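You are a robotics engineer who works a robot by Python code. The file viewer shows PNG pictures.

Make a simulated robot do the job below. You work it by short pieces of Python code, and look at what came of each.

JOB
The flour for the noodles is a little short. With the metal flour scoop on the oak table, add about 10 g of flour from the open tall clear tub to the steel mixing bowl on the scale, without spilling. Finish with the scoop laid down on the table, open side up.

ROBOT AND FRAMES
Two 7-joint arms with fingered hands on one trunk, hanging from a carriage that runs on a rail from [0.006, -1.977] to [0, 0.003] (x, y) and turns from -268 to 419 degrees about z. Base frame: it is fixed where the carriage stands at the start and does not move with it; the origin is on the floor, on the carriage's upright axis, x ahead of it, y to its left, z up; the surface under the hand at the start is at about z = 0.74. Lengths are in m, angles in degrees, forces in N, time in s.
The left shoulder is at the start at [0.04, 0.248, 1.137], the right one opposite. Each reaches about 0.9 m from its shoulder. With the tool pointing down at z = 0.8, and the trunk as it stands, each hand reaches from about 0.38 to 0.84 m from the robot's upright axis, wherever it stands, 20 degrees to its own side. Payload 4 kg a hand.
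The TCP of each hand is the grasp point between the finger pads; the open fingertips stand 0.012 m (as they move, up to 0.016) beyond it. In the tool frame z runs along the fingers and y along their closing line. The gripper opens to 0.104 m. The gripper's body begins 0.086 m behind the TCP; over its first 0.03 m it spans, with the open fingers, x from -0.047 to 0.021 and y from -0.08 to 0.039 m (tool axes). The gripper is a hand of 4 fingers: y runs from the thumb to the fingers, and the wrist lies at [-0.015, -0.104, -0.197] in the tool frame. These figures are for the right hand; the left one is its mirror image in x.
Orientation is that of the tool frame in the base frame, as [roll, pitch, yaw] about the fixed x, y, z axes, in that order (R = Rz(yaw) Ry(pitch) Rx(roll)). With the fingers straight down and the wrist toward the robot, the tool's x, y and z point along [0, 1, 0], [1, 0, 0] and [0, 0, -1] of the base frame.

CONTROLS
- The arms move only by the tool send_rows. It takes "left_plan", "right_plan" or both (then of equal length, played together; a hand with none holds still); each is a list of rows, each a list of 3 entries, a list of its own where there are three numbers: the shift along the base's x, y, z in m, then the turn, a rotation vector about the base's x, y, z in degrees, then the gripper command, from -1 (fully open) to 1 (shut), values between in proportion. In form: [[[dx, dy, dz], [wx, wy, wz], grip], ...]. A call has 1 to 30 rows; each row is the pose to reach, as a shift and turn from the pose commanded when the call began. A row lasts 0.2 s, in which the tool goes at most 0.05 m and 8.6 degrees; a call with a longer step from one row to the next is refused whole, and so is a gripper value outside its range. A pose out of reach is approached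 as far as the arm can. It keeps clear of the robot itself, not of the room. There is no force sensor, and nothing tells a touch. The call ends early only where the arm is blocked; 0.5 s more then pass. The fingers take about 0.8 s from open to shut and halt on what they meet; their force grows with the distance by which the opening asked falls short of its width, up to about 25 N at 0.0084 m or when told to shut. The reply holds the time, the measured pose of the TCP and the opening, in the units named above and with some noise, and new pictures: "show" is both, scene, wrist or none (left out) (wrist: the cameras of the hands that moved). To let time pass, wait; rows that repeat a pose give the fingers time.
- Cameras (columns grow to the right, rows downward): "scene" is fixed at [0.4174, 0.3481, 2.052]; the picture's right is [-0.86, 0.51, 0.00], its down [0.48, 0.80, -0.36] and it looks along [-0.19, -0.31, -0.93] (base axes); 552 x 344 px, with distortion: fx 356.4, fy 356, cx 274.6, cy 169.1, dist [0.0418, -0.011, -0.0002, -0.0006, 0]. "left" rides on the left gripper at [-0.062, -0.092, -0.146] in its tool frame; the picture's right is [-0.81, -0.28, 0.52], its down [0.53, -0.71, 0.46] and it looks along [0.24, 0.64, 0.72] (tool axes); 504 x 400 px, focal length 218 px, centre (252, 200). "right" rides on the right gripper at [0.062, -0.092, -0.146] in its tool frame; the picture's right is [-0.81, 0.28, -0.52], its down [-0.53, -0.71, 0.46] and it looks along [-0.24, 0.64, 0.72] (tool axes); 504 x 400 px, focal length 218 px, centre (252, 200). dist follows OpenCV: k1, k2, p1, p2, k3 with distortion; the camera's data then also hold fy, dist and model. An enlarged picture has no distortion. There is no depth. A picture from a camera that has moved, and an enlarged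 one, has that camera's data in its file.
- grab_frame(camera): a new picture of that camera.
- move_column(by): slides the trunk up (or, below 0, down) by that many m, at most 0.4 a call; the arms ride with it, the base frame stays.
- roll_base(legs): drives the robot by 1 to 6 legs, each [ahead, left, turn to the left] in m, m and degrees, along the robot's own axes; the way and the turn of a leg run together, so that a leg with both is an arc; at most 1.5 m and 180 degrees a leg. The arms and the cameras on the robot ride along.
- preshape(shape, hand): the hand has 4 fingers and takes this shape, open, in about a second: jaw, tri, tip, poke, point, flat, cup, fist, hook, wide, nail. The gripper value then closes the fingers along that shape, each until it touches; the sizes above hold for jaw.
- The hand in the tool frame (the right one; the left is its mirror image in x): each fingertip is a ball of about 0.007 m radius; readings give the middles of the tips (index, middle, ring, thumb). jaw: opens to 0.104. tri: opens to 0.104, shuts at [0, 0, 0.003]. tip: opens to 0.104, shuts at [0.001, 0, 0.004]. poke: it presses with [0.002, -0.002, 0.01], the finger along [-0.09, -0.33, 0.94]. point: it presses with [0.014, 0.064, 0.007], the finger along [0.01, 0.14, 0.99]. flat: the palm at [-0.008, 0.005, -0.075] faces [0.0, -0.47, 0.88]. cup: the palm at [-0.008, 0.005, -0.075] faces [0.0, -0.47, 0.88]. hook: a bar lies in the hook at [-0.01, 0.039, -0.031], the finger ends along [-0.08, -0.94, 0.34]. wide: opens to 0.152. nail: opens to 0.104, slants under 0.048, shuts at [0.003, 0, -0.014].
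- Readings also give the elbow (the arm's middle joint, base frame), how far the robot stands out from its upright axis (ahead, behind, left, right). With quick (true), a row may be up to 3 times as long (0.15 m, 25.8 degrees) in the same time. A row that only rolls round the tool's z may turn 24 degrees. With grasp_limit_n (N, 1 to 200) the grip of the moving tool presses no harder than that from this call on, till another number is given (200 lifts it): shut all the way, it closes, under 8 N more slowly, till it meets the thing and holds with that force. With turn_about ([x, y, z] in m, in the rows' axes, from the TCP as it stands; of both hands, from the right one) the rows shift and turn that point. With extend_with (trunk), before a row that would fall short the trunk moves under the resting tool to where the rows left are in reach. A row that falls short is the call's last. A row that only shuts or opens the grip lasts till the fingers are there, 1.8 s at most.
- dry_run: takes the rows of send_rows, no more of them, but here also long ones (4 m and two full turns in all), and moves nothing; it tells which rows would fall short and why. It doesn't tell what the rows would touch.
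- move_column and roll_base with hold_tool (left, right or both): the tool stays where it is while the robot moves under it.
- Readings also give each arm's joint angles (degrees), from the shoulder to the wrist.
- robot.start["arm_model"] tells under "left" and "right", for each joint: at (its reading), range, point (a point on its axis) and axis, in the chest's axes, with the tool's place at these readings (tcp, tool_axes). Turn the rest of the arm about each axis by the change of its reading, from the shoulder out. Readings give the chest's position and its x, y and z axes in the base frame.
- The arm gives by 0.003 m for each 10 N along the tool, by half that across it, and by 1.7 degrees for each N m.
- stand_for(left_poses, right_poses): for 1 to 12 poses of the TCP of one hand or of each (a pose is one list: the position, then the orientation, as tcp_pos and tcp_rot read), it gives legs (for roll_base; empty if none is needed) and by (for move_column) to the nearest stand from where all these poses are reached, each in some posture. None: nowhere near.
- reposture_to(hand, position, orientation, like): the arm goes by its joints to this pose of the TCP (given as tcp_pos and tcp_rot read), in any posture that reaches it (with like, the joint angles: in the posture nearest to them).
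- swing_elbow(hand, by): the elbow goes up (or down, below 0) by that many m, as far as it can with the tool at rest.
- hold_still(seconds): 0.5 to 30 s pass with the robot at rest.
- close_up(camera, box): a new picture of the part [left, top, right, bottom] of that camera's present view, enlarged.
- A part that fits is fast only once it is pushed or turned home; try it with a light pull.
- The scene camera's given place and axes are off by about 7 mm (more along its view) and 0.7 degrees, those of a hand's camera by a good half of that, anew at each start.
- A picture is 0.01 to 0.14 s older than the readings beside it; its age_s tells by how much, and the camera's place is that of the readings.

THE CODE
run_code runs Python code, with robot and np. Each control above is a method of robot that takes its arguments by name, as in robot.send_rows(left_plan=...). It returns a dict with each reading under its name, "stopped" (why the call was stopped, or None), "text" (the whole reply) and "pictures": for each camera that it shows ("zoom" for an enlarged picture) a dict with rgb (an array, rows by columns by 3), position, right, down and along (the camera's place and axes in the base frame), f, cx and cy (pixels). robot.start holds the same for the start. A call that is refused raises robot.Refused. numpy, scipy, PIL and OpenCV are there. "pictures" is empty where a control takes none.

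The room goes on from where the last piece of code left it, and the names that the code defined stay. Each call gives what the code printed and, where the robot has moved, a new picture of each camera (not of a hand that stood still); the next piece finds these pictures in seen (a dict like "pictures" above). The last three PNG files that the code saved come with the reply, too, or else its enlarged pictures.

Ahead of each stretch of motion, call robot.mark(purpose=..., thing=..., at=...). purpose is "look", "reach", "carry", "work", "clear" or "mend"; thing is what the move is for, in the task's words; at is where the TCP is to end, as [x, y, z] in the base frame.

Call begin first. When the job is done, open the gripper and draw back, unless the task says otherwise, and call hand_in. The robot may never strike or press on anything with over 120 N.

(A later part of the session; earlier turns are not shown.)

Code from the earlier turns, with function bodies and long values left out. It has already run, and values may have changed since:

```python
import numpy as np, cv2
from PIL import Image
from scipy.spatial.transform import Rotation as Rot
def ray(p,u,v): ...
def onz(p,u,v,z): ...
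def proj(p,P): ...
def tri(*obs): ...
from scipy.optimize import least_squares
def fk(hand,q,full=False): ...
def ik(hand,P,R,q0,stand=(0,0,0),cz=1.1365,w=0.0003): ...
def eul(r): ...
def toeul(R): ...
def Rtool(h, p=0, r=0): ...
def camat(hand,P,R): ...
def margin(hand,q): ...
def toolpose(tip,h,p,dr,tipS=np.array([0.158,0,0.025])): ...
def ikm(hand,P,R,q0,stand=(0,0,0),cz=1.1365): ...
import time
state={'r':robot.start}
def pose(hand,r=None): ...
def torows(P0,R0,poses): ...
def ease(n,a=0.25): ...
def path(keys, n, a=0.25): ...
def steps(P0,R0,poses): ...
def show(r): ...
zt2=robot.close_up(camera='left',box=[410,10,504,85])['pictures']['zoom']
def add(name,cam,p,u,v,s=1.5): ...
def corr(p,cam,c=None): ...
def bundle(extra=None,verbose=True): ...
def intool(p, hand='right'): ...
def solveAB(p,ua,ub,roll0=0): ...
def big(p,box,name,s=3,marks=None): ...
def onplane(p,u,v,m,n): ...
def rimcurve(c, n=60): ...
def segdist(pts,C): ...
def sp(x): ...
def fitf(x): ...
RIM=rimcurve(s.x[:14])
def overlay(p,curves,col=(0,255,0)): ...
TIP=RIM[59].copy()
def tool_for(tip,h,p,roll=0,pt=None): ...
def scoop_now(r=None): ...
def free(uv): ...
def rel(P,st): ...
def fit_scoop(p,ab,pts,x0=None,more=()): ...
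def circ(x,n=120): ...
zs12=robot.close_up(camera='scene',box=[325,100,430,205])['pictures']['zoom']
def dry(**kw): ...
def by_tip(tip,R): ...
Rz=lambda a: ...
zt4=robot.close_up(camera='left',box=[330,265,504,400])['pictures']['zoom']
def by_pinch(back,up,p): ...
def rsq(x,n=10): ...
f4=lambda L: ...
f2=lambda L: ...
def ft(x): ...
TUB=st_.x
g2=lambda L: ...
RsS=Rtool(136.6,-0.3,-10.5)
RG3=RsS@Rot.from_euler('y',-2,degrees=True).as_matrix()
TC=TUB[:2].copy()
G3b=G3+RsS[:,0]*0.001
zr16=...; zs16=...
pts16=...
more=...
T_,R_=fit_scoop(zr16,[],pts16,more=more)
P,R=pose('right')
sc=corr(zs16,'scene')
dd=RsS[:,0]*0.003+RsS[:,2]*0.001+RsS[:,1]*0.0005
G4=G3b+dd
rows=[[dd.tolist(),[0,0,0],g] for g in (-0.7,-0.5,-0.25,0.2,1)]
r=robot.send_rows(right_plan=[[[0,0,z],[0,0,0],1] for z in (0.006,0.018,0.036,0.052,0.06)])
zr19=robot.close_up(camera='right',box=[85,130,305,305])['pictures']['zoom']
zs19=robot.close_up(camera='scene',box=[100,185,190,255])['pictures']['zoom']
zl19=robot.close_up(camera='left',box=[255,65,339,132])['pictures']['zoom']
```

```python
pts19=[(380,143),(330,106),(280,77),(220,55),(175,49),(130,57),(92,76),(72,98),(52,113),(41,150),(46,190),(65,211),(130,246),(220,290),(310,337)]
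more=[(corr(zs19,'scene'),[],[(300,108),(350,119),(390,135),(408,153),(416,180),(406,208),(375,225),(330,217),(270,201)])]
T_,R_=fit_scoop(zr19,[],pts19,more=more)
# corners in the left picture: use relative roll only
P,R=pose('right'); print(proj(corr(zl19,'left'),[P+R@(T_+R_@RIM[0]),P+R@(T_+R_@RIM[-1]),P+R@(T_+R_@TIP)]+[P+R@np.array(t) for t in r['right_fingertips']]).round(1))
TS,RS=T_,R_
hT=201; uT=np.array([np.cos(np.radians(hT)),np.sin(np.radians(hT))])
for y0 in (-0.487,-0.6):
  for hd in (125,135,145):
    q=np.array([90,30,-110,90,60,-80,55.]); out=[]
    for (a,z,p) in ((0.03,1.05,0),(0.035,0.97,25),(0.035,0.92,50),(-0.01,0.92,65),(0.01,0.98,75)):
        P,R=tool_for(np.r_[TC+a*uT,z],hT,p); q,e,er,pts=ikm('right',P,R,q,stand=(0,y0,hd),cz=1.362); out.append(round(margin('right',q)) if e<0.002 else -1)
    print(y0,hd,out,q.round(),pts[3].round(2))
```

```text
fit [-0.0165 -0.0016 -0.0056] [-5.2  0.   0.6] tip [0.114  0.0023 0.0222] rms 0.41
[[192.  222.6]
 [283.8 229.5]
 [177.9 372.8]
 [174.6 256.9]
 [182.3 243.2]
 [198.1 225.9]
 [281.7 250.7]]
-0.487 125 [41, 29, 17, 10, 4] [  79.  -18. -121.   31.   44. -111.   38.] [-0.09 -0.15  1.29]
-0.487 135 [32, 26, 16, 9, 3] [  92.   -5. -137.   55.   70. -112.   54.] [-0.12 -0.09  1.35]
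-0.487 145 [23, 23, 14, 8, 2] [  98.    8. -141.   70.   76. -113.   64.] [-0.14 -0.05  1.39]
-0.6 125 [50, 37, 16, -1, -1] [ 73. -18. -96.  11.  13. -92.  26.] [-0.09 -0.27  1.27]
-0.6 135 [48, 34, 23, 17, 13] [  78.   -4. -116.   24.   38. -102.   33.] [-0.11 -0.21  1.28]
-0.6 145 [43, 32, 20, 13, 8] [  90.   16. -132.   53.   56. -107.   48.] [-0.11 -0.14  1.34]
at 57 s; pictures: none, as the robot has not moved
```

```python
RS=Rot.from_euler('xyz',[-4,0.3,0.6],degrees=True).as_matrix(); TS=np.array([-0.0168,-0.001,-0.0052]); print(TS+RS@TIP)
AX=np.array([0.001,-0.487,0]); dturn=62.4
Ph,Rh=tool_for(np.r_[TC-uT*0.135,1.085],hT,10); print(Ph)
P1=AX+Rz(-dturn)@(Ph-AX); R1=Rz(-dturn)@Rh; print(P1,toeul(R1))
P0,R0=G4+[0,0,0.06],RG3
pr=path([(P0,R0,1),(P1,R1,1)],10); rows=torows(P0,R0,pr); print(steps(P0,R0,pr))
if dry(right_plan=rows):
    robot.mark(purpose='carry',thing='metal flour scoop',at=Ph.tolist())
    r=robot.send_rows(right_plan=rows); state['r']=r
    r=robot.roll_base(legs=[[0,0,dturn]]); show(r)
    zr20=robot.close_up(camera='right',box=[85,130,305,305])['pictures']['zoom']
    zs20=robot.close_up(camera='scene',box=[335,95,435,195])['pictures']['zoom']
    zl20=robot.close_up(camera='left',box=[215,40,365,175])['pictures']['zoom']
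```

```text
[0.1138 0.0023 0.0221]
[-0.0341  0.1578  1.1271]
[ 0.5562 -0.1572  1.1271] [-175.8877   10.2568  139.2295]
(np.float64(0.0384), np.float64(2.13))
every row is in reach
right fingertips at the last pose, as 
{'stopped': None, 'time': 62.6, 'left_tcp_pos': [-0.634, -0.3467, 1.1415], 'left_tcp_rot': [172.1, 8.1, 149.6], 'left_joint angles': [37.1, 68.7, -28.2, 83.7, 115.1, -83.7, -60.1], 'left_elbow': [-0.5175, -0.71, 1.2768], 'right_tcp_pos': [-0.037, 0.1595, 1.126], 'right_tcp_rot': [-175.9, 10.1, -158.0], 'right_gripper_width': 0.0608, 'right_fingertips': [[0.0059, 0.0396, 0.0038], [-0.0109, 0.041, 0.004], [-0.0272, 0.0333, -0.0003], [-0.0005, -0.0385, 0.0039]], 'right_joint angles': [80.6, 70.2, -84.6, 114.0, 52.2, -80.0, 60.3], 'right_elbow': [0.3221, -0.0123, 1.3446], 'robot x, y, heading': [0.0027, -0.4883, 127.9], 'chest position': [0.0003, -0.4876, 1.364]}
at 63 s; pictures: scene, right, left, 128_zoom.png, 129_zoom.png, 130_zoom.png
```

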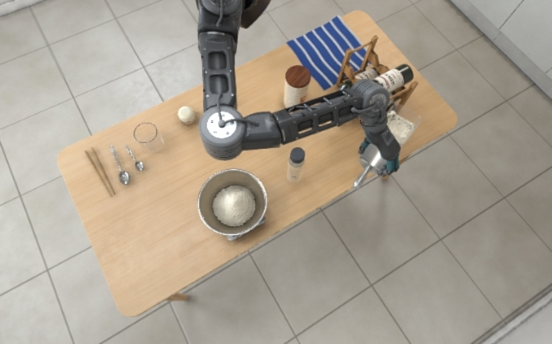

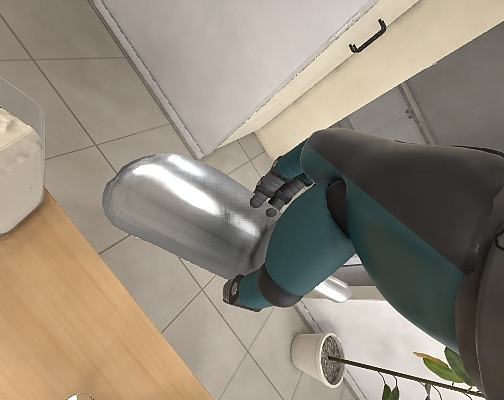

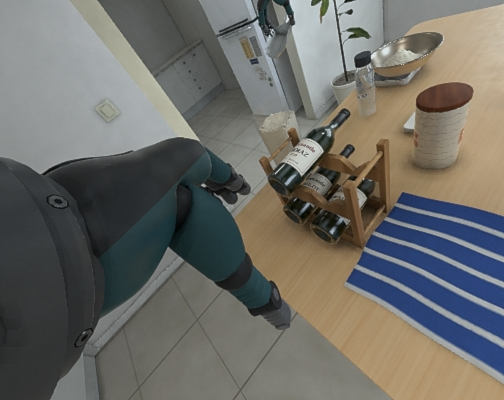

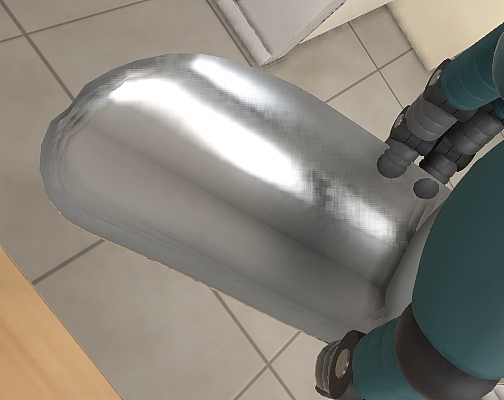

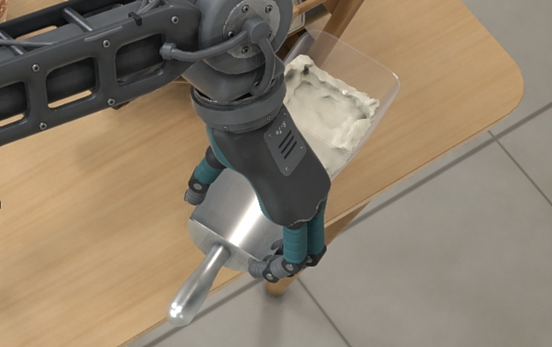

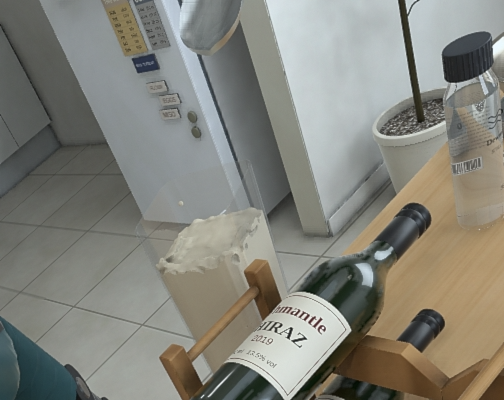

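```python
zt5=robot.close_up(camera='right',box=[0,65,130,245])['pictures']['zoom']
zl21=robot.close_up(camera='left',box=[240,88,324,155])['pictures']['zoom']
a=overlay(corr(zt5,'right'),[rsq(TUB)]); b=overlay(corr(zl21,'left'),[rsq(TUB)])
Image.fromarray(np.vstack([np.hstack([zt5['rgb'],zl21['rgb']]),np.hstack([a,b])])).resize((1512,1200),Image.BICUBIC).save('a.png')
pts20=[(380,141),(330,106),(280,77),(220,57),(175,53),(135,60),(92,82),(72,103),(52,120),(40,160),(46,195),(65,216),(130,250),(220,293),(310,337)]
T_,R_=fit_scoop(zr20,[],pts20)
```

```text
fit [-0.0186 -0.0033 -0.0102] [-3.2 -0.4  0.1] tip [ 0.1117 -0.0015  0.0187] rms 0.4
at 63 s; pictures: a.png
```

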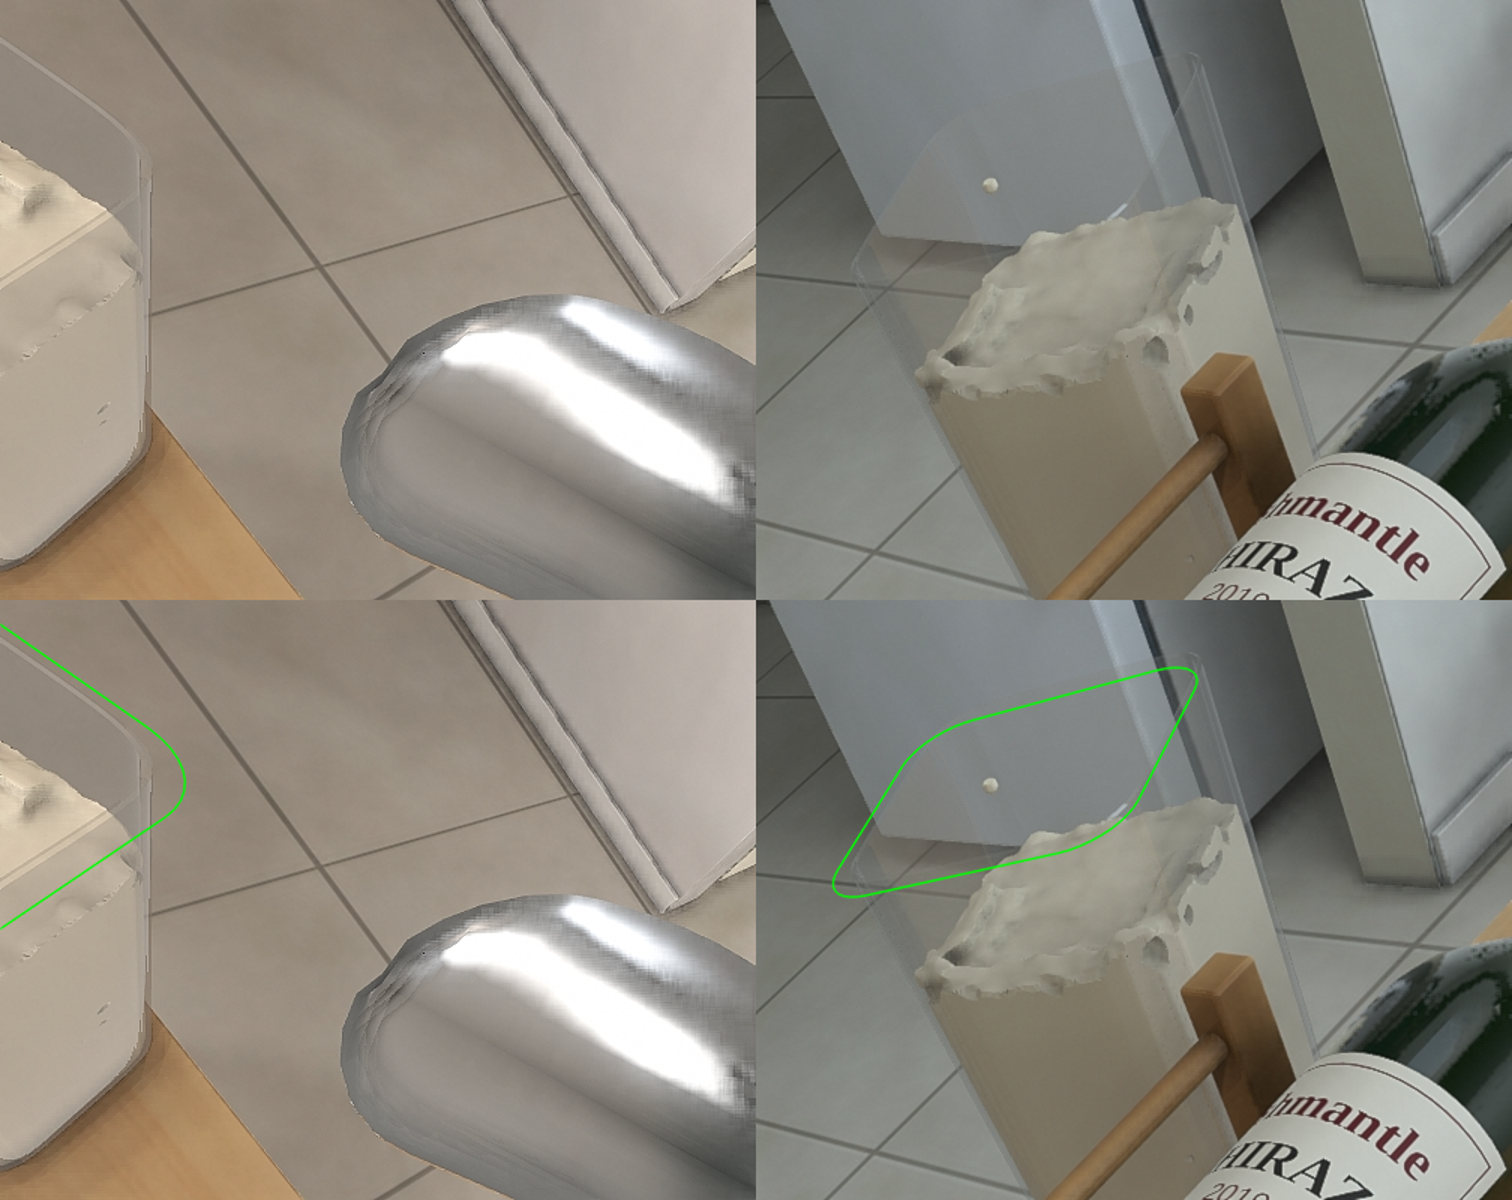

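```python
TS=np.array([-0.0175,-0.002,-0.0072]); RS=Rot.from_euler('xyz',[-3.5,-0.4,0.3],degrees=True).as_matrix(); print(TS+RS@TIP)
TC=np.array([-0.260,0.066])
P0,R0=pose('right')
k1=tool_for(np.r_[TC-uT*0.05,1.06],hT,35); k2=tool_for(np.r_[TC-uT*0.008,1.035],hT,54)
pr=path([(P0,R0,1),(*k1,1),(*k2,1)],11); rows=torows(P0,R0,pr); print(steps(P0,R0,pr),k2[0])
if dry(right_plan=rows):
    robot.mark(purpose='reach',thing='flour in the tall clear tub',at=k2[0].tolist())
    r=robot.send_rows(right_plan=rows); show(r); CMD=(k2[0],k2[1])
    zt6=robot.close_up(camera='right',box=[0,100,230,300])['pictures']['zoom']
    zl22=robot.close_up(camera='left',box=[225,60,335,155])['pictures']['zoom']
    zs22=robot.close_up(camera='scene',box=[345,75,445,175])['pictures']['zoom']
```

```text
[0.1128 0.0004 0.0217]
(np.float64(0.0233), np.float64(4.96)) [-0.2068  0.088   1.1386]
every row is in reach
right fingertips at the last pose, as 
{'stopped': None, 'time': 65.3, 'left_tcp_pos': [-0.634, -0.3469, 1.1415], 'left_tcp_rot': [172.1, 8.1, 149.6], 'left_joint angles': [36.5, 68.5, -28.0, 83.6, 114.9, -83.5, -60.5], 'left_elbow': [-0.5127, -0.7146, 1.2769], 'right_tcp_pos': [-0.2058, 0.0868, 1.1414], 'right_tcp_rot': [-176.0, 53.5, -158.3], 'right_gripper_width': 0.0604, 'right_fingertips': [[0.0059, 0.0396, 0.0038], [-0.0109, 0.041, 0.004], [-0.0272, 0.0333, -0.0003], [0.0009, -0.0394, 0.0031]], 'right_joint angles': [93.0, 15.0, -109.0, 80.0, 50.8, -113.1, 60.4], 'right_elbow': [0.019, -0.0144, 1.3726], 'robot x, y, heading': [0.0027, -0.4883, 127.9], 'chest position': [0.0015, -0.4876, 1.3695]}
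at 65 s; pictures: scene, right, 136_zoom.png, 137_zoom.png, 138_zoom.png
```

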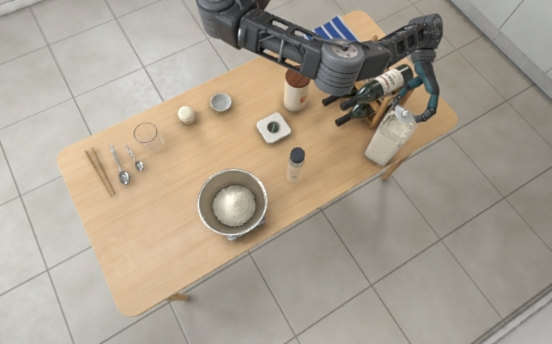

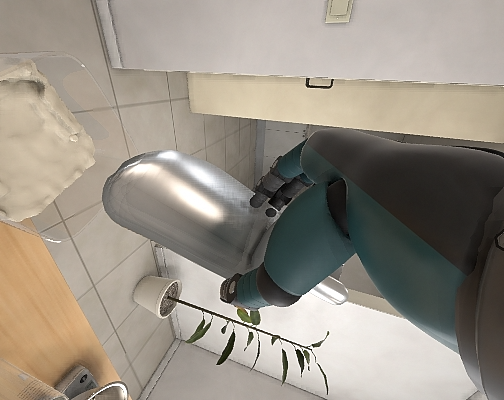

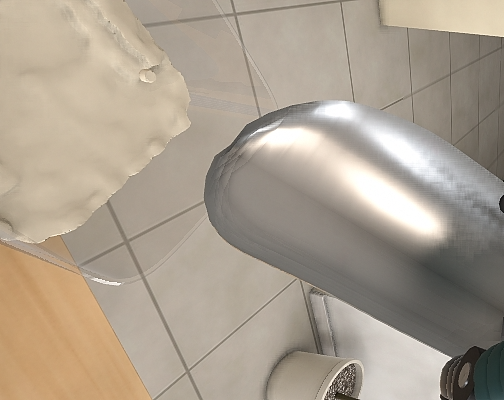

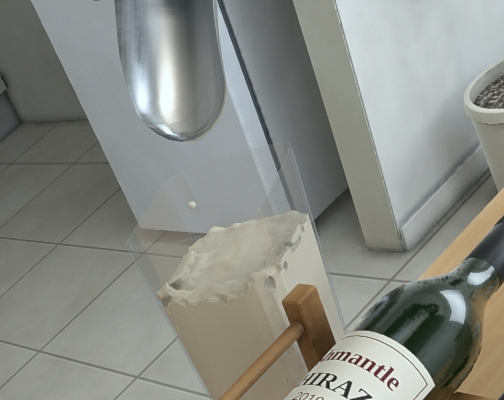

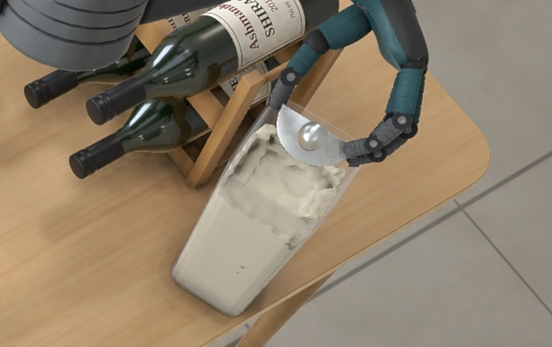

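```python
zt7a=robot.close_up(camera='right',box=[0,40,140,150])['pictures']['zoom']
zt7b=robot.close_up(camera='right',box=[0,145,140,255])['pictures']['zoom']
zs23=robot.close_up(camera='scene',box=[370,92,428,150])['pictures']['zoom']
def enh(p,s=2,lo=2,hi=98):
    a=p['rgb'].astype(np.float32); g=cv2.GaussianBlur(a,(0,0),0.7); b=cv2.GaussianBlur(a,(0,0),6)
    a=np.clip(g+2.0*(g-b),0,255).astype(np.uint8); return np.array(Image.fromarray(a).resize((a.shape[1]*s,a.shape[0]*s),Image.BICUBIC))
Image.fromarray(enh(zt7a)).save('a.png'); Image.fromarray(enh(zt7b)).save('b.png'); Image.fromarray(enh(zl21)).save('c.png')
```

```text
at 65 s; pictures: a.png, b.png, c.png
```

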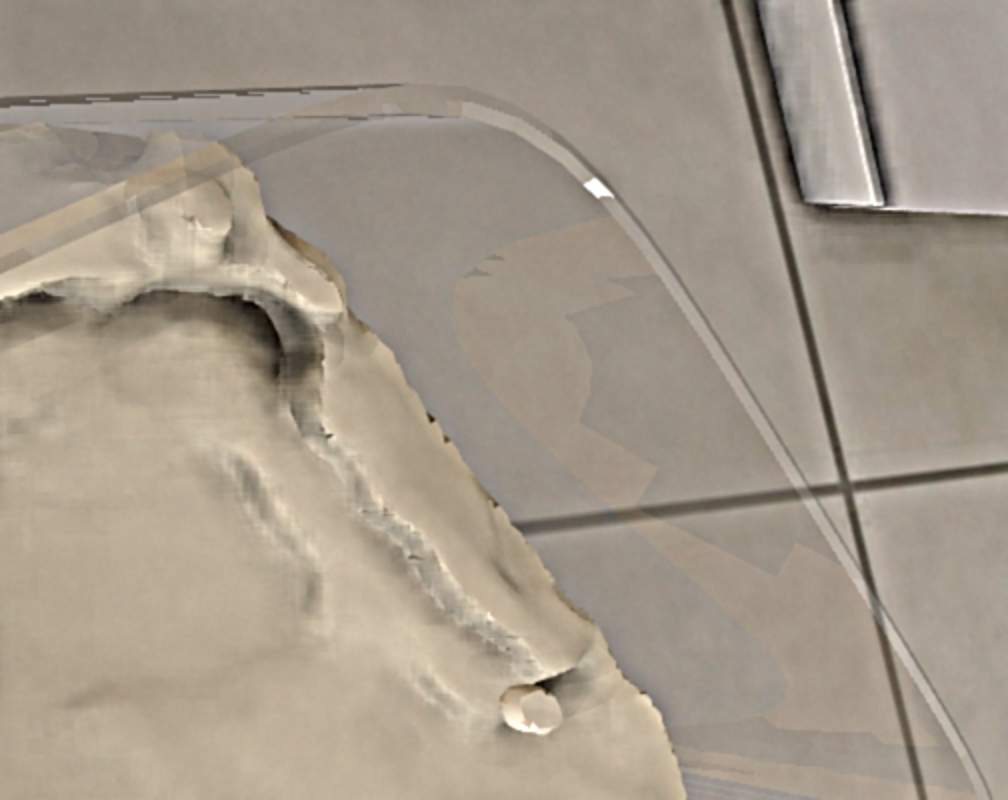

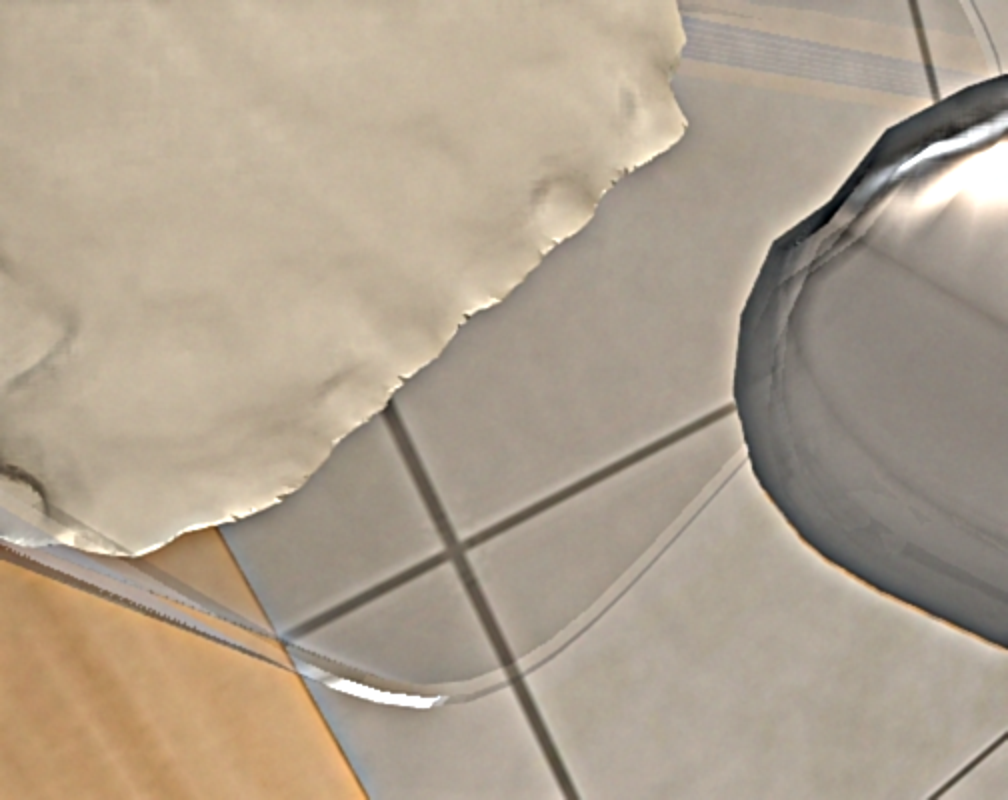

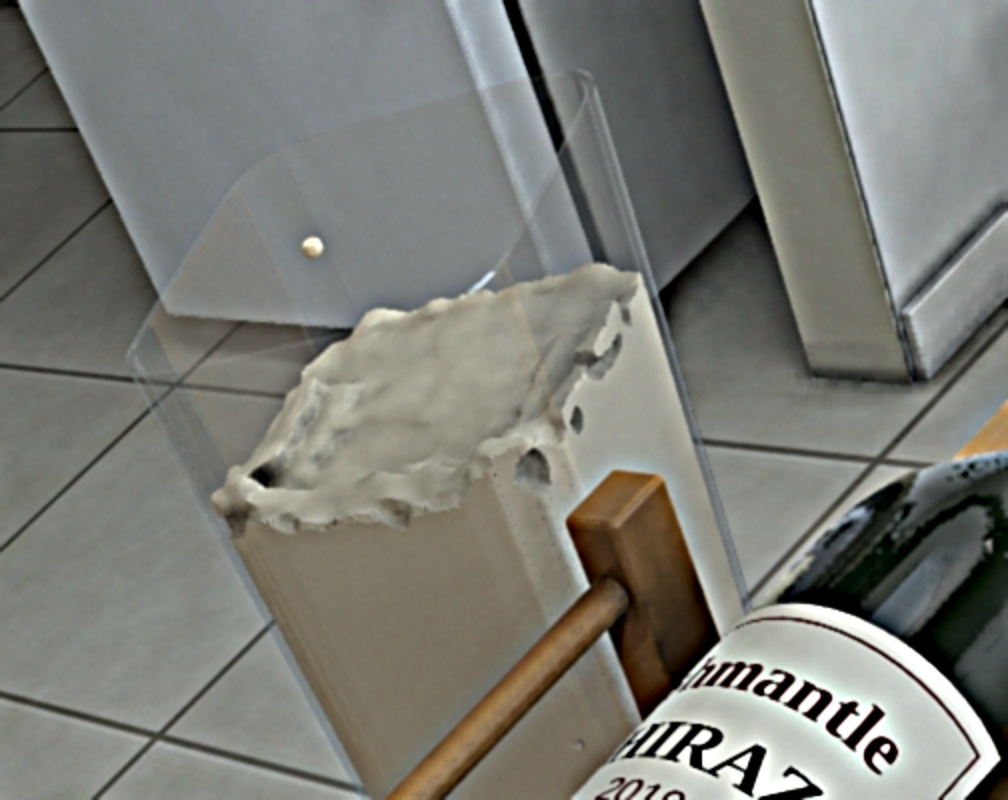

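```python
f15=lambda L,ox=0:[((u-ox)/1.5-.5,v/1.5-.5) for u,v in L]
V=[('right',zt7a,f2([(0,235),(130,180),(300,108),(370,88),(440,85),(520,112),(600,180),(700,315),(800,470),(900,630),(985,780)]),f2([(531,710)])[0],0.0007),
   ('right',zt7b,f2([(745,465),(660,560),(580,635),(510,685),(440,706),(370,697),(300,668),(150,595)]),None,0.0007),
   ('right',zt5,f15([(0,36),(70,85),(125,125),(150,170),(130,205),(60,250),(0,290)]),None,0.002),
   ('left',zl21,f2([(127,358),(175,275),(230,190),(280,150),(400,115),(540,75),(585,70),(590,110),(540,205),(480,288),(300,345),(160,385)]),f2([(313,246)])[0],0.002),
   ('left',zt4,f2([(365,127),(430,143),(600,235),(800,358),(990,482),(300,160),(200,285),(80,435),(50,500),(52,570),(95,650),(200,785)]),f2([(507,676)])[0],0.002),
   ('left',zt2,[(371,3)],(257,60),0.003),
   ('scene',zs12,f4([(470,46),(520,60),(600,110),(700,168),(770,212),(795,255),(785,290),(720,385),(590,512),(500,468),(400,407),(300,344),(272,305),(420,72)]),f4([(585,285)])[0],0.006)]
grp=[0,0,1,2,3,4,5]
def ft(x):
    res=[[(x[4]-x[5])/0.002]]; offs=x[10:].reshape(-1,3)
    for (cam,p,pts,spk,sg),k in zip(V,grp):
        q=corr(p,cam); off=offs[k]; dist=np.linalg.norm(x[:3]-q['position']); s_=max(1.2,p['f']*0.0006/dist)
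        res.append(segdist(np.array(pts,float),proj(q,rsq(x[:7])+off))/s_); res.append(off/sg)
        if spk is not None: res.append((proj(q,x[7:10]+off)[0]-spk)/s_*2)
    return np.concatenate(res)
st_=least_squares(ft,np.r_[-0.26,0.066,1.0,20,0.053,0.053,0.014,-0.275,0.085,0.99,np.zeros(18)],x_scale=np.r_[.01,.01,.01,5,[.01]*24],loss='soft_l1'); TUB=st_.x[:7]; print(TUB,st_.x[7:10]); print(st_.x[10:].reshape(-1,3)); print(np.sqrt(np.mean(st_.fun**2)))
OFF=st_.x[10:].reshape(-1,3)
ims=[np.pad(overlay(corr(p,cam),[rsq(TUB)+OFF[k]]),((0,400-p['rgb'].shape[0]),(0,552-p['rgb'].shape[1]),(0,0))) for (cam,p,_,_,_),k in zip(V,grp) if p is not zt2]
Image.fromarray(np.vstack([np.hstack(ims[:3]),np.hstack(ims[3:])])).save('a.png')
o,Rs=scoop_now(); C=RIM@Rs.T+o
Image.fromarray(np.hstack([overlay(corr(zl22,'left'),[C+OFF[2],rsq(TUB)+OFF[2]]),np.pad(overlay(corr(zs23,'scene'),[C+OFF[5],rsq(TUB)+OFF[5]]),((0,53),(0,0),(0,0))),overlay(corr(zt6,'right'),[C,rsq(TUB)])])).save('b.png')
```

```text
[-0.2658  0.0644  1.0022 22.8937  0.0542  0.0543  0.0213] [-0.2754  0.0731  1.0015]
[[-0.0001 -0.0003 -0.0001]
 [-0.0014  0.0017  0.0013]
 [ 0.0078 -0.0005  0.0021]
 [ 0.0043  0.0027  0.0009]
 [-0.0012  0.0063 -0.0035]
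 [-0.0004  0.0111 -0.0069]]
0.9689919782833301
at 65 s; pictures: a.png, b.png
```

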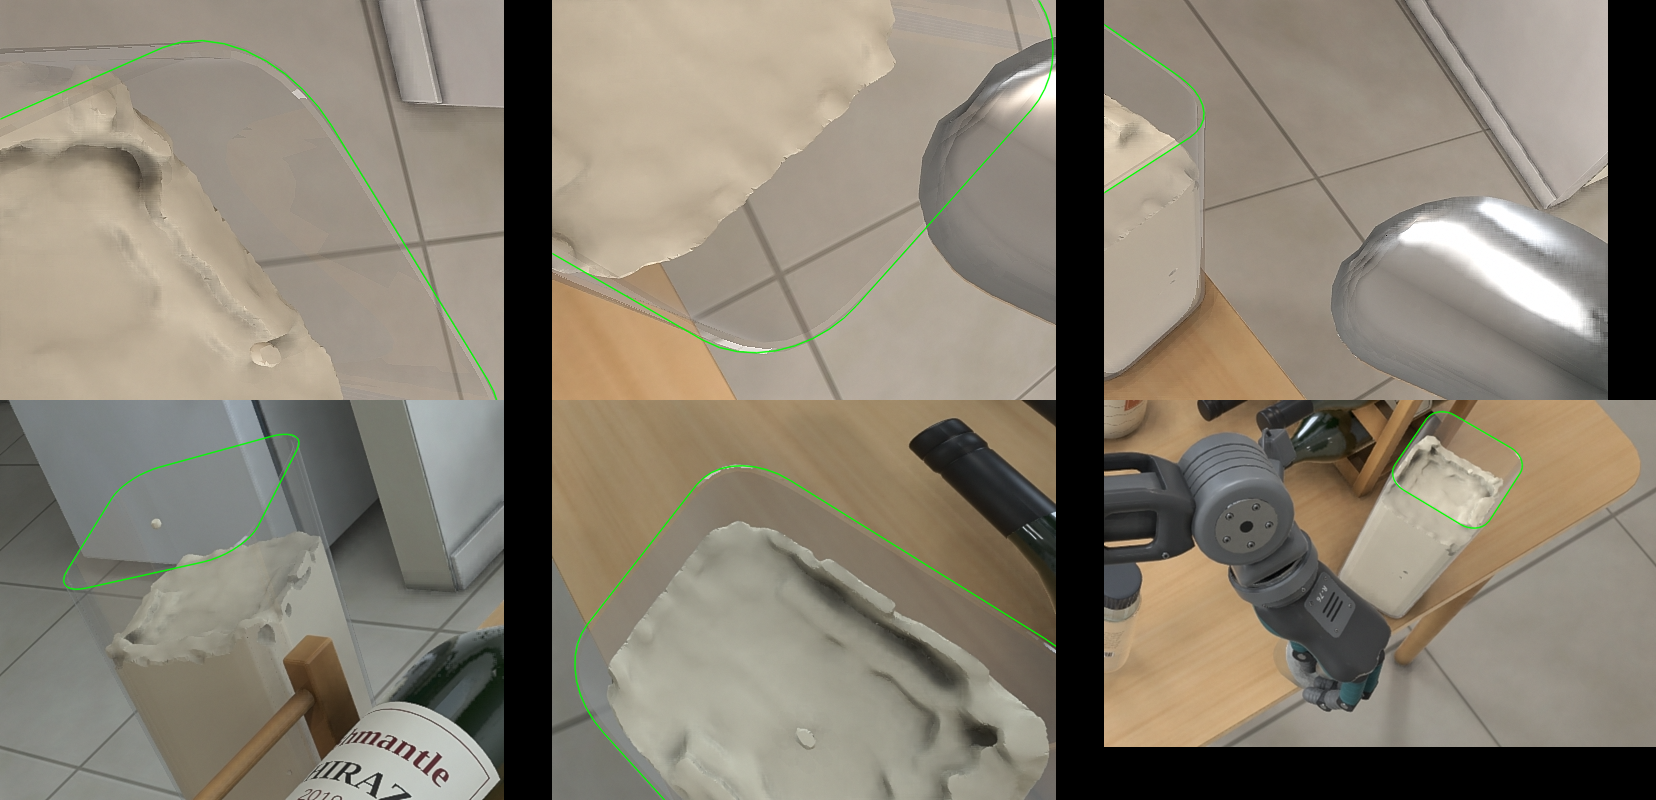

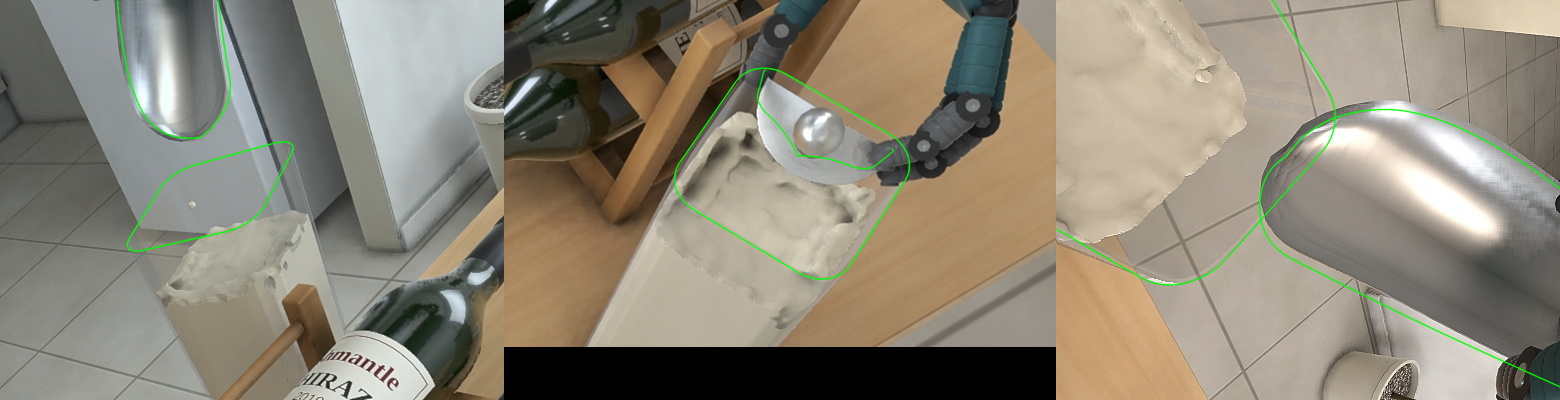

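```python
zr24=robot.close_up(camera='right',box=[85,130,305,305])['pictures']['zoom']
def enh2(p): return p['rgb']
def snap_fit(p,x0=None,more=(),iters=3,sel=None):
    # edge-snap the rim model in a right-camera zoom
    q=corr(intool(p),'right'); T=TS.copy(); Rr=RS.copy(); img=cv2.GaussianBlur(p['rgb'].astype(np.float32),(0,0),1.0)
    from scipy.ndimage import map_coordinates
    for it,rad in enumerate((14,7,4)):
        C=RIM@Rr.T+T; uv=proj(q,C); pts=[]
        for i in range(10,112,3):
            t=uv[i+1]-uv[i-1]; t/=np.linalg.norm(t); n=np.array([-t[1],t[0]]); s_=np.arange(-rad,rad+0.1,0.5); S=uv[i]+s_[:,None]*n
            if S[:,0].min()<1 or S[:,0].max()>502 or S[:,1].min()<1 or S[:,1].max()>398: continue
            v=np.stack([map_coordinates(img[...,c],[S[:,1],S[:,0]],order=1) for c in range(3)],1); g=np.linalg.norm(np.gradient(v,axis=0),axis=1)
            pts.append(S[g.argmax()])
        T,Rr=fit_scoop(p,[],pts,x0=np.r_[TS,Rot.from_matrix(RS).as_rotvec()],more=more)
    return T,Rr,pts
big(zr24,(0,0,504,400),'a.png',2)
def sh(p,cam,off):
    q=corr(p,cam); q['position']=q['position']-off; return q
qa_=corr(zt7a,'right'); ql_=sh(zt4,'left',OFF[3]); qs_=sh(zs12,'scene',OFF[5]); ql2=sh(zl21,'left',OFF[2])
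hT=202.9; uT=np.array([np.cos(np.radians(hT)),np.sin(np.radians(hT))]); TC=TUB[:2].copy(); vT=np.array([np.cos(np.radians(hT-90)),np.sin(np.radians(hT-90))])
def tubc(P): P=np.atleast_2d(P); return np.c_[(P[:,:2]-TC)@uT,(P[:,:2]-TC)@vT,P[:,2]]
for n,obs in dict(pit=[(qs_,*f4([(435,203)])[0]),(ql_,*f2([(868,668)])[0])],crease=[(qs_,*f4([(410,258)])[0]),(ql_,*f2([(765,650)])[0])],crease2=[(qs_,*f4([(512,303)])[0]),(ql_,*f2([(672,785)])[0])],
    farpit=[(qa_,*f2([(270,340)])[0]),(ql2,*f2([(265,475)])[0]),(qs_,*f4([(655,375)])[0])],nearc=[(corr(zt7b,'right'),*f2([(685,120)])[0]),(ql_,*f2([(120,530)])[0]),(ql2,*f2([(375,312)])[0])],
    dimple=[(corr(zt7b,'right'),*f2([(555,195)])[0]),(ql_,*f2([(190,470)])[0])]).items():
    X_,e=tri(*obs); print(n,tubc(X_),e)
```

```text
pit [[ 0.0379 -0.0322  0.9534]] [0.0006, 0.0006]
crease [[ 0.0296 -0.0286  0.9371]] [0.0006, 0.0006]
crease2 [[0.0283 0.0006 0.9451]] [0.0007, 0.0007]
farpit [[0.0267 0.0404 0.9532]] [0.0008, 0.0007, 0.0006]
nearc [[-0.0495  0.0362  0.9515]] [0.0011, 0.0002, 0.0009]
dimple [[-0.0468  0.0175  0.948 ]] [0.0003, 0.0003]
at 65 s; pictures: a.png
```

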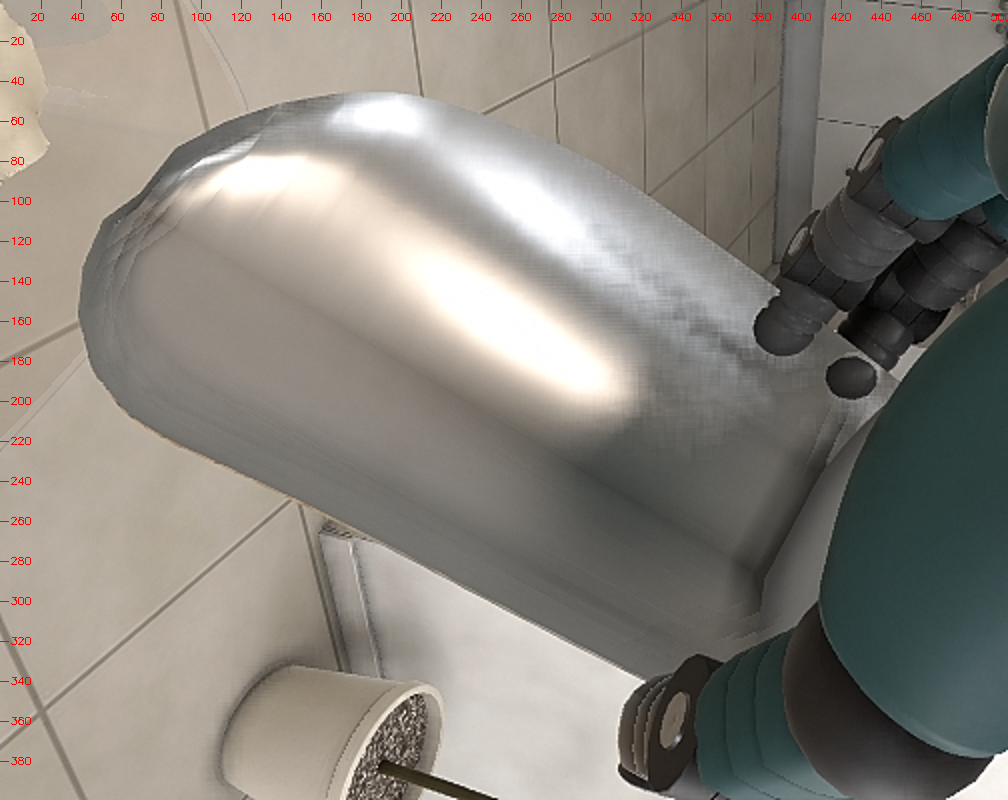

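```python
pts24=f2([(775,290),(650,197),(560,143),(470,107),(390,93),(320,96),(240,114),(178,146),(140,196),(103,222),(83,270),(80,320),(97,378),(130,416),(280,490),(450,578),(640,677)])
more=[(sh(zl22,'left',OFF[2]),[],[(120,30),(125,80),(140,118),(160,137),(178,141),(200,135),(218,115),(224,85),(219,20)])]
T_,R_=fit_scoop(zr24,[],pts24); T_,R_=fit_scoop(zr24,[],pts24,more=more)
TS,RS=T_,R_
# surface points of the scoop's outside: sections between rim and keel
def shell():
    pts=[]
    for x,y,z in RIM[:60:2]:
        keel=0.0335 if x<0.11 else 0.0335-0.0055*((x-0.11)/0.0205)**2
        for t in np.linspace(0,1,6):
            ang=t*np.pi/2; yy=abs(y)*np.cos(ang); zz=z+(keel-z)*np.sin(ang); pts+= [(x,yy,zz),(x,-yy,zz)]
    return np.array(pts)
SH=shell()
def sdf_tub(P):  # distance inside the inner wall
    c=tubc(P); hw=0.0515-0.02*np.clip(1.002-c[:,2],0,1); rad=0.018; d=np.abs(c[:,:2])-(hw[:,None]-rad)
    return rad-(np.linalg.norm(np.maximum(d,0),axis=1)+np.minimum(d.max(1),0)),c
def clear(a,z,p,b=0):
    P,R=tool_for(np.r_[TC+a*uT+b*vT,z],hT,p); W=(SH@RS.T+TS)@R.T+P; d,c=sdf_tub(W); up=np.maximum(c[:,2]-1.002,0)
    dist=np.where(up>0,np.hypot(np.where(d>0,d,np.minimum(d+0.003,0)),up),d)
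    tips=np.array([[0.006,0.041,0.004],[0.001,-0.04,0.003],[-0.011,0.041,0.004]])@R.T+P
    far=c[:,0]>0; return round(dist[far].min(),4) if far.any() else None,round(dist[~far].min(),4),round(tips[:,2].min()-0.008-1.002,4)
for k in [(-0.008,1.035,54),(-0.008,0.98,58),(-0.002,0.945,60),(0.006,0.92,61),(0.018,0.917,58),(0.028,0.917,55),(0.033,0.92,52),(0.034,0.935,47),(0.034,0.95,40),(0.035,0.965,33),(0.036,0.98,25),(0.036,0.995,17),(0.036,1.01,8),(0.034,1.03,0)]:
    print(k,clear(*k))
```

```text
fit [-0.0188 -0.0033 -0.0103] [-1.9  1.7  0.6] tip [ 0.1125 -0.0011  0.0138] rms 0.49
fit [-0.0167 -0.0026 -0.0091] [-3.8  0.2  1.1] tip [0.1138 0.0018 0.0184] rms 0.5
(-0.008, 1.035, 54) (None, np.float64(0.0516), np.float64(0.1186))
(-0.008, 0.98, 58) (None, np.float64(0.0173), np.float64(0.0671))
(-0.002, 0.945, 60) (np.float64(0.0174), np.float64(0.0089), np.float64(0.0337))
(0.006, 0.92, 61) (np.float64(0.0132), np.float64(0.0058), np.float64(0.0094))
(0.018, 0.917, 58) (np.float64(0.0132), np.float64(0.0089), np.float64(0.0041))
(0.028, 0.917, 55) (np.float64(0.0132), np.float64(0.0114), np.float64(0.0015))
(0.033, 0.92, 52) (np.float64(0.0131), np.float64(0.0114), np.float64(0.0017))
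(0.034, 0.935, 47) (np.float64(0.0129), np.float64(0.0119), np.float64(0.0115))
(0.034, 0.95, 40) (np.float64(0.0138), np.float64(0.0099), np.float64(0.018))
(0.035, 0.965, 33) (np.float64(0.014), np.float64(0.0109), np.float64(0.0234))
(0.036, 0.98, 25) (np.float64(0.0141), np.float64(0.0117), np.float64(0.0261))
(0.036, 0.995, 17) (np.float64(0.0149), np.float64(0.0134), np.float64(0.0278))
(0.036, 1.01, 8) (np.float64(0.0175), np.float64(0.0146), np.float64(0.0268))
(0.034, 1.03, 0) (np.float64(0.0331), np.float64(0.0225), np.float64(0.032))
at 65 s; pictures: none, as the robot has not moved
```

```python
def tp(a,z,p,b=0,roll=0): return (*tool_for(np.r_[TC+a*uT+b*vT,z],hT,p,roll),1)
def go(poses,check=True,**kw):
    global CMD,r
    rows=torows(CMD[0],CMD[1],poses)
    if check and not dry(right_plan=rows): return False
    r=robot.send_rows(right_plan=rows,**kw); show(r); CMD=(poses[-1][0],poses[-1][1]); return True
pr=path([(*CMD,1),tp(-0.005,1.0,55),tp(0.0,0.955,57)],7); print(steps(*CMD,pr))
rest=[tp(*k) for k in [(0.003,0.943,58),(0.006,0.932,59),(0.009,0.923,59),(0.016,0.921,57.5),(0.023,0.921,56),(0.029,0.921,54),(0.034,0.923,52)]]
dry(right_plan=torows(*CMD,pr+rest))
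robot.mark(purpose='work',thing='flour in the tall clear tub',at=rest[-1][0].tolist())
if go(pr):
    zt8=robot.close_up(camera='right',box=[60,90,330,320])['pictures']['zoom']
    zl25=robot.close_up(camera='left',box=[235,80,319,147])['pictures']['zoom']
    zs25=robot.close_up(camera='scene',box=[360,98,430,168])['pictures']['zoom']
```

```text
(np.float64(0.0144), np.float64(1.11))
every row is in reach
right fingertips at the last pose, as 
every row is in reach
right fingertips at the last pose, as 
{'stopped': None, 'time': 67.2, 'left_tcp_pos': [-0.6338, -0.3472, 1.1411], 'left_tcp_rot': [172.0, 8.3, 149.7], 'left_joint angles': [35.9, 68.4, -28.0, 83.4, 114.8, -83.1, -60.9], 'left_elbow': [-0.5122, -0.7116, 1.2835], 'right_tcp_pos': [-0.2251, 0.0834, 1.0608], 'right_tcp_rot': [-174.5, 57.2, -155.0], 'right_gripper_width': 0.0604, 'right_fingertips': [[0.0059, 0.0396, 0.0038], [-0.0109, 0.041, 0.004], [-0.0272, 0.0333, -0.0003], [0.0009, -0.0394, 0.0031]], 'right_joint angles': [86.0, 6.4, -116.2, 68.2, 49.8, -106.6, 61.1], 'right_elbow': [-0.0201, -0.0419, 1.3401], 'robot x, y, heading': [0.0027, -0.4883, 127.9], 'chest position': [0.0009, -0.4887, 1.3744]}
at 67 s; pictures: scene, right, 147_zoom.png, 148_zoom.png, 149_zoom.png
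```

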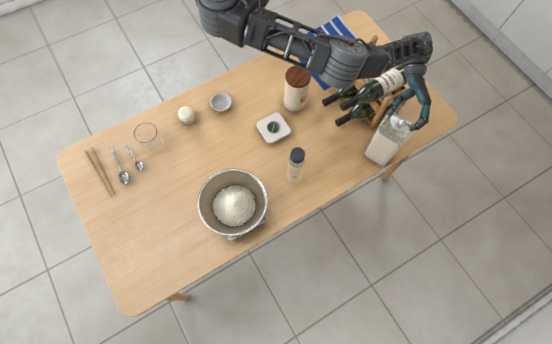

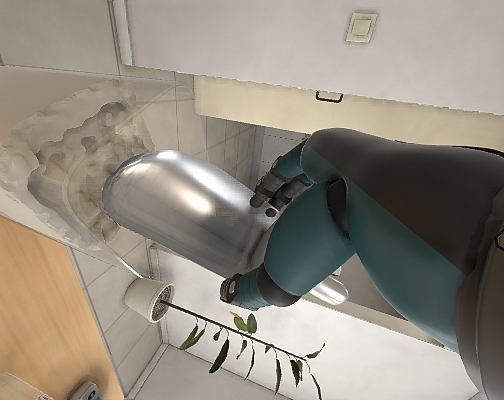

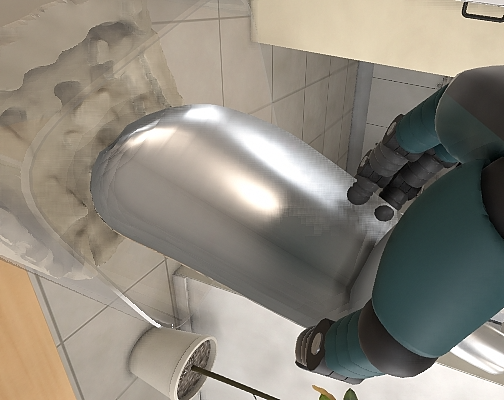

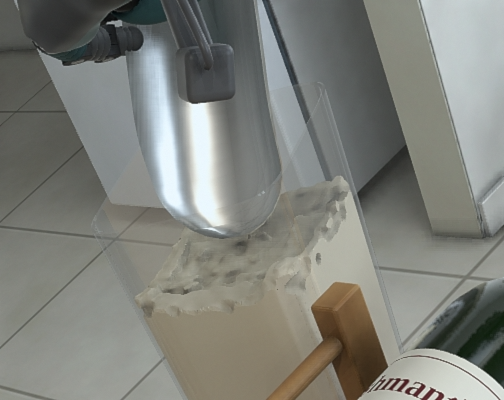

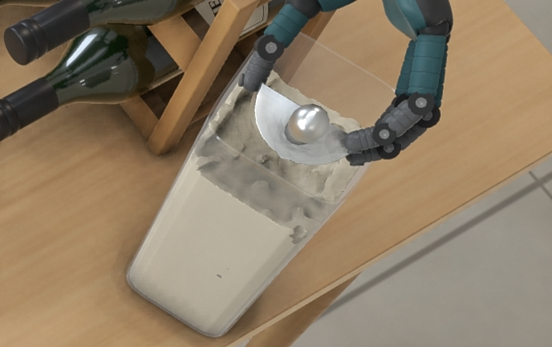

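```python
if go(rest,check=False):
    zt9=robot.close_up(camera='right',box=[60,90,330,320])['pictures']['zoom']
    zl26=robot.close_up(camera='left',box=[235,80,319,147])['pictures']['zoom']
    zs26=robot.close_up(camera='scene',box=[360,98,430,168])['pictures']['zoom']
```

```text
{'stopped': None, 'time': 68.9, 'left_tcp_pos': [-0.6338, -0.3467, 1.1414], 'left_tcp_rot': [172.0, 8.2, 149.6], 'left_joint angles': [35.9, 68.4, -28.0, 83.4, 114.8, -83.1, -60.9], 'left_elbow': [-0.5122, -0.7116, 1.2835], 'right_tcp_pos': [-0.2451, 0.0742, 1.025], 'right_tcp_rot': [-175.2, 52.3, -155.4], 'right_gripper_width': 0.0603, 'right_fingertips': [[0.0059, 0.0396, 0.0038], [-0.0109, 0.041, 0.004], [-0.0272, 0.0333, -0.0003], [0.0007, -0.0391, 0.0032]], 'right_joint angles': [81.7, 3.6, -114.5, 62.7, 48.1, -102.3, 63.4], 'right_elbow': [-0.0304, -0.0581, 1.3145], 'robot x, y, heading': [0.0027, -0.4883, 127.9], 'chest position': [0.0009, -0.4884, 1.3744]}
at 69 s; pictures: scene, right, 152_zoom.png, 153_zoom.png, 154_zoom.png
```

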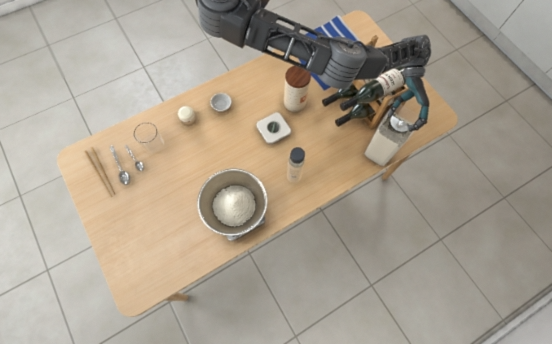

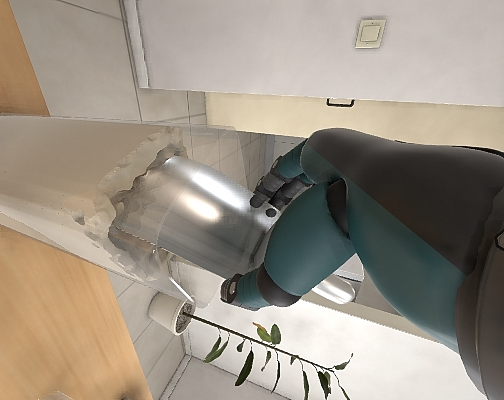

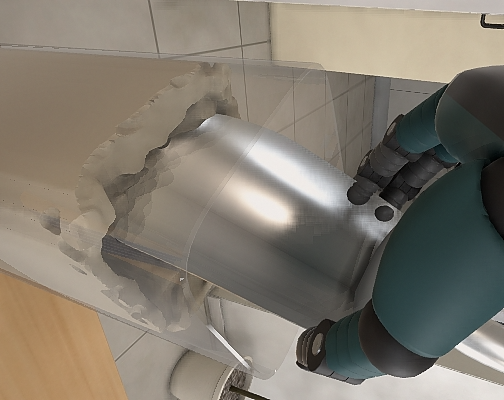

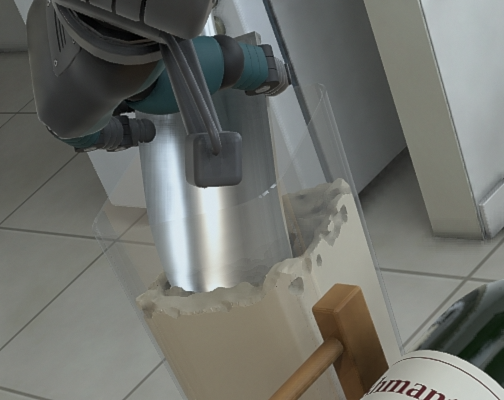

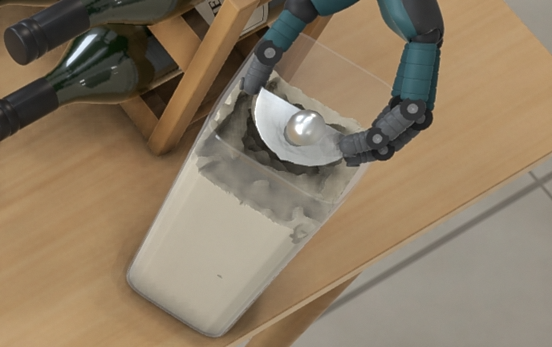

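```python
zr27=robot.close_up(camera='right',box=[85,130,305,305])['pictures']['zoom']
zh27=robot.close_up(camera='right',box=[290,255,374,322])['pictures']['zoom']
big(zr27,(0,0,504,400),'a.png',2)
o,Rs=scoop_now()
Image.fromarray(overlay(corr(zr27,'right'),[RIM@Rs.T+o,rsq(TUB)])).save('b.png')
Image.fromarray(zh27['rgb']).save('c.png')
```

```text
at 72 s; pictures: a.png, b.png, c.png
```

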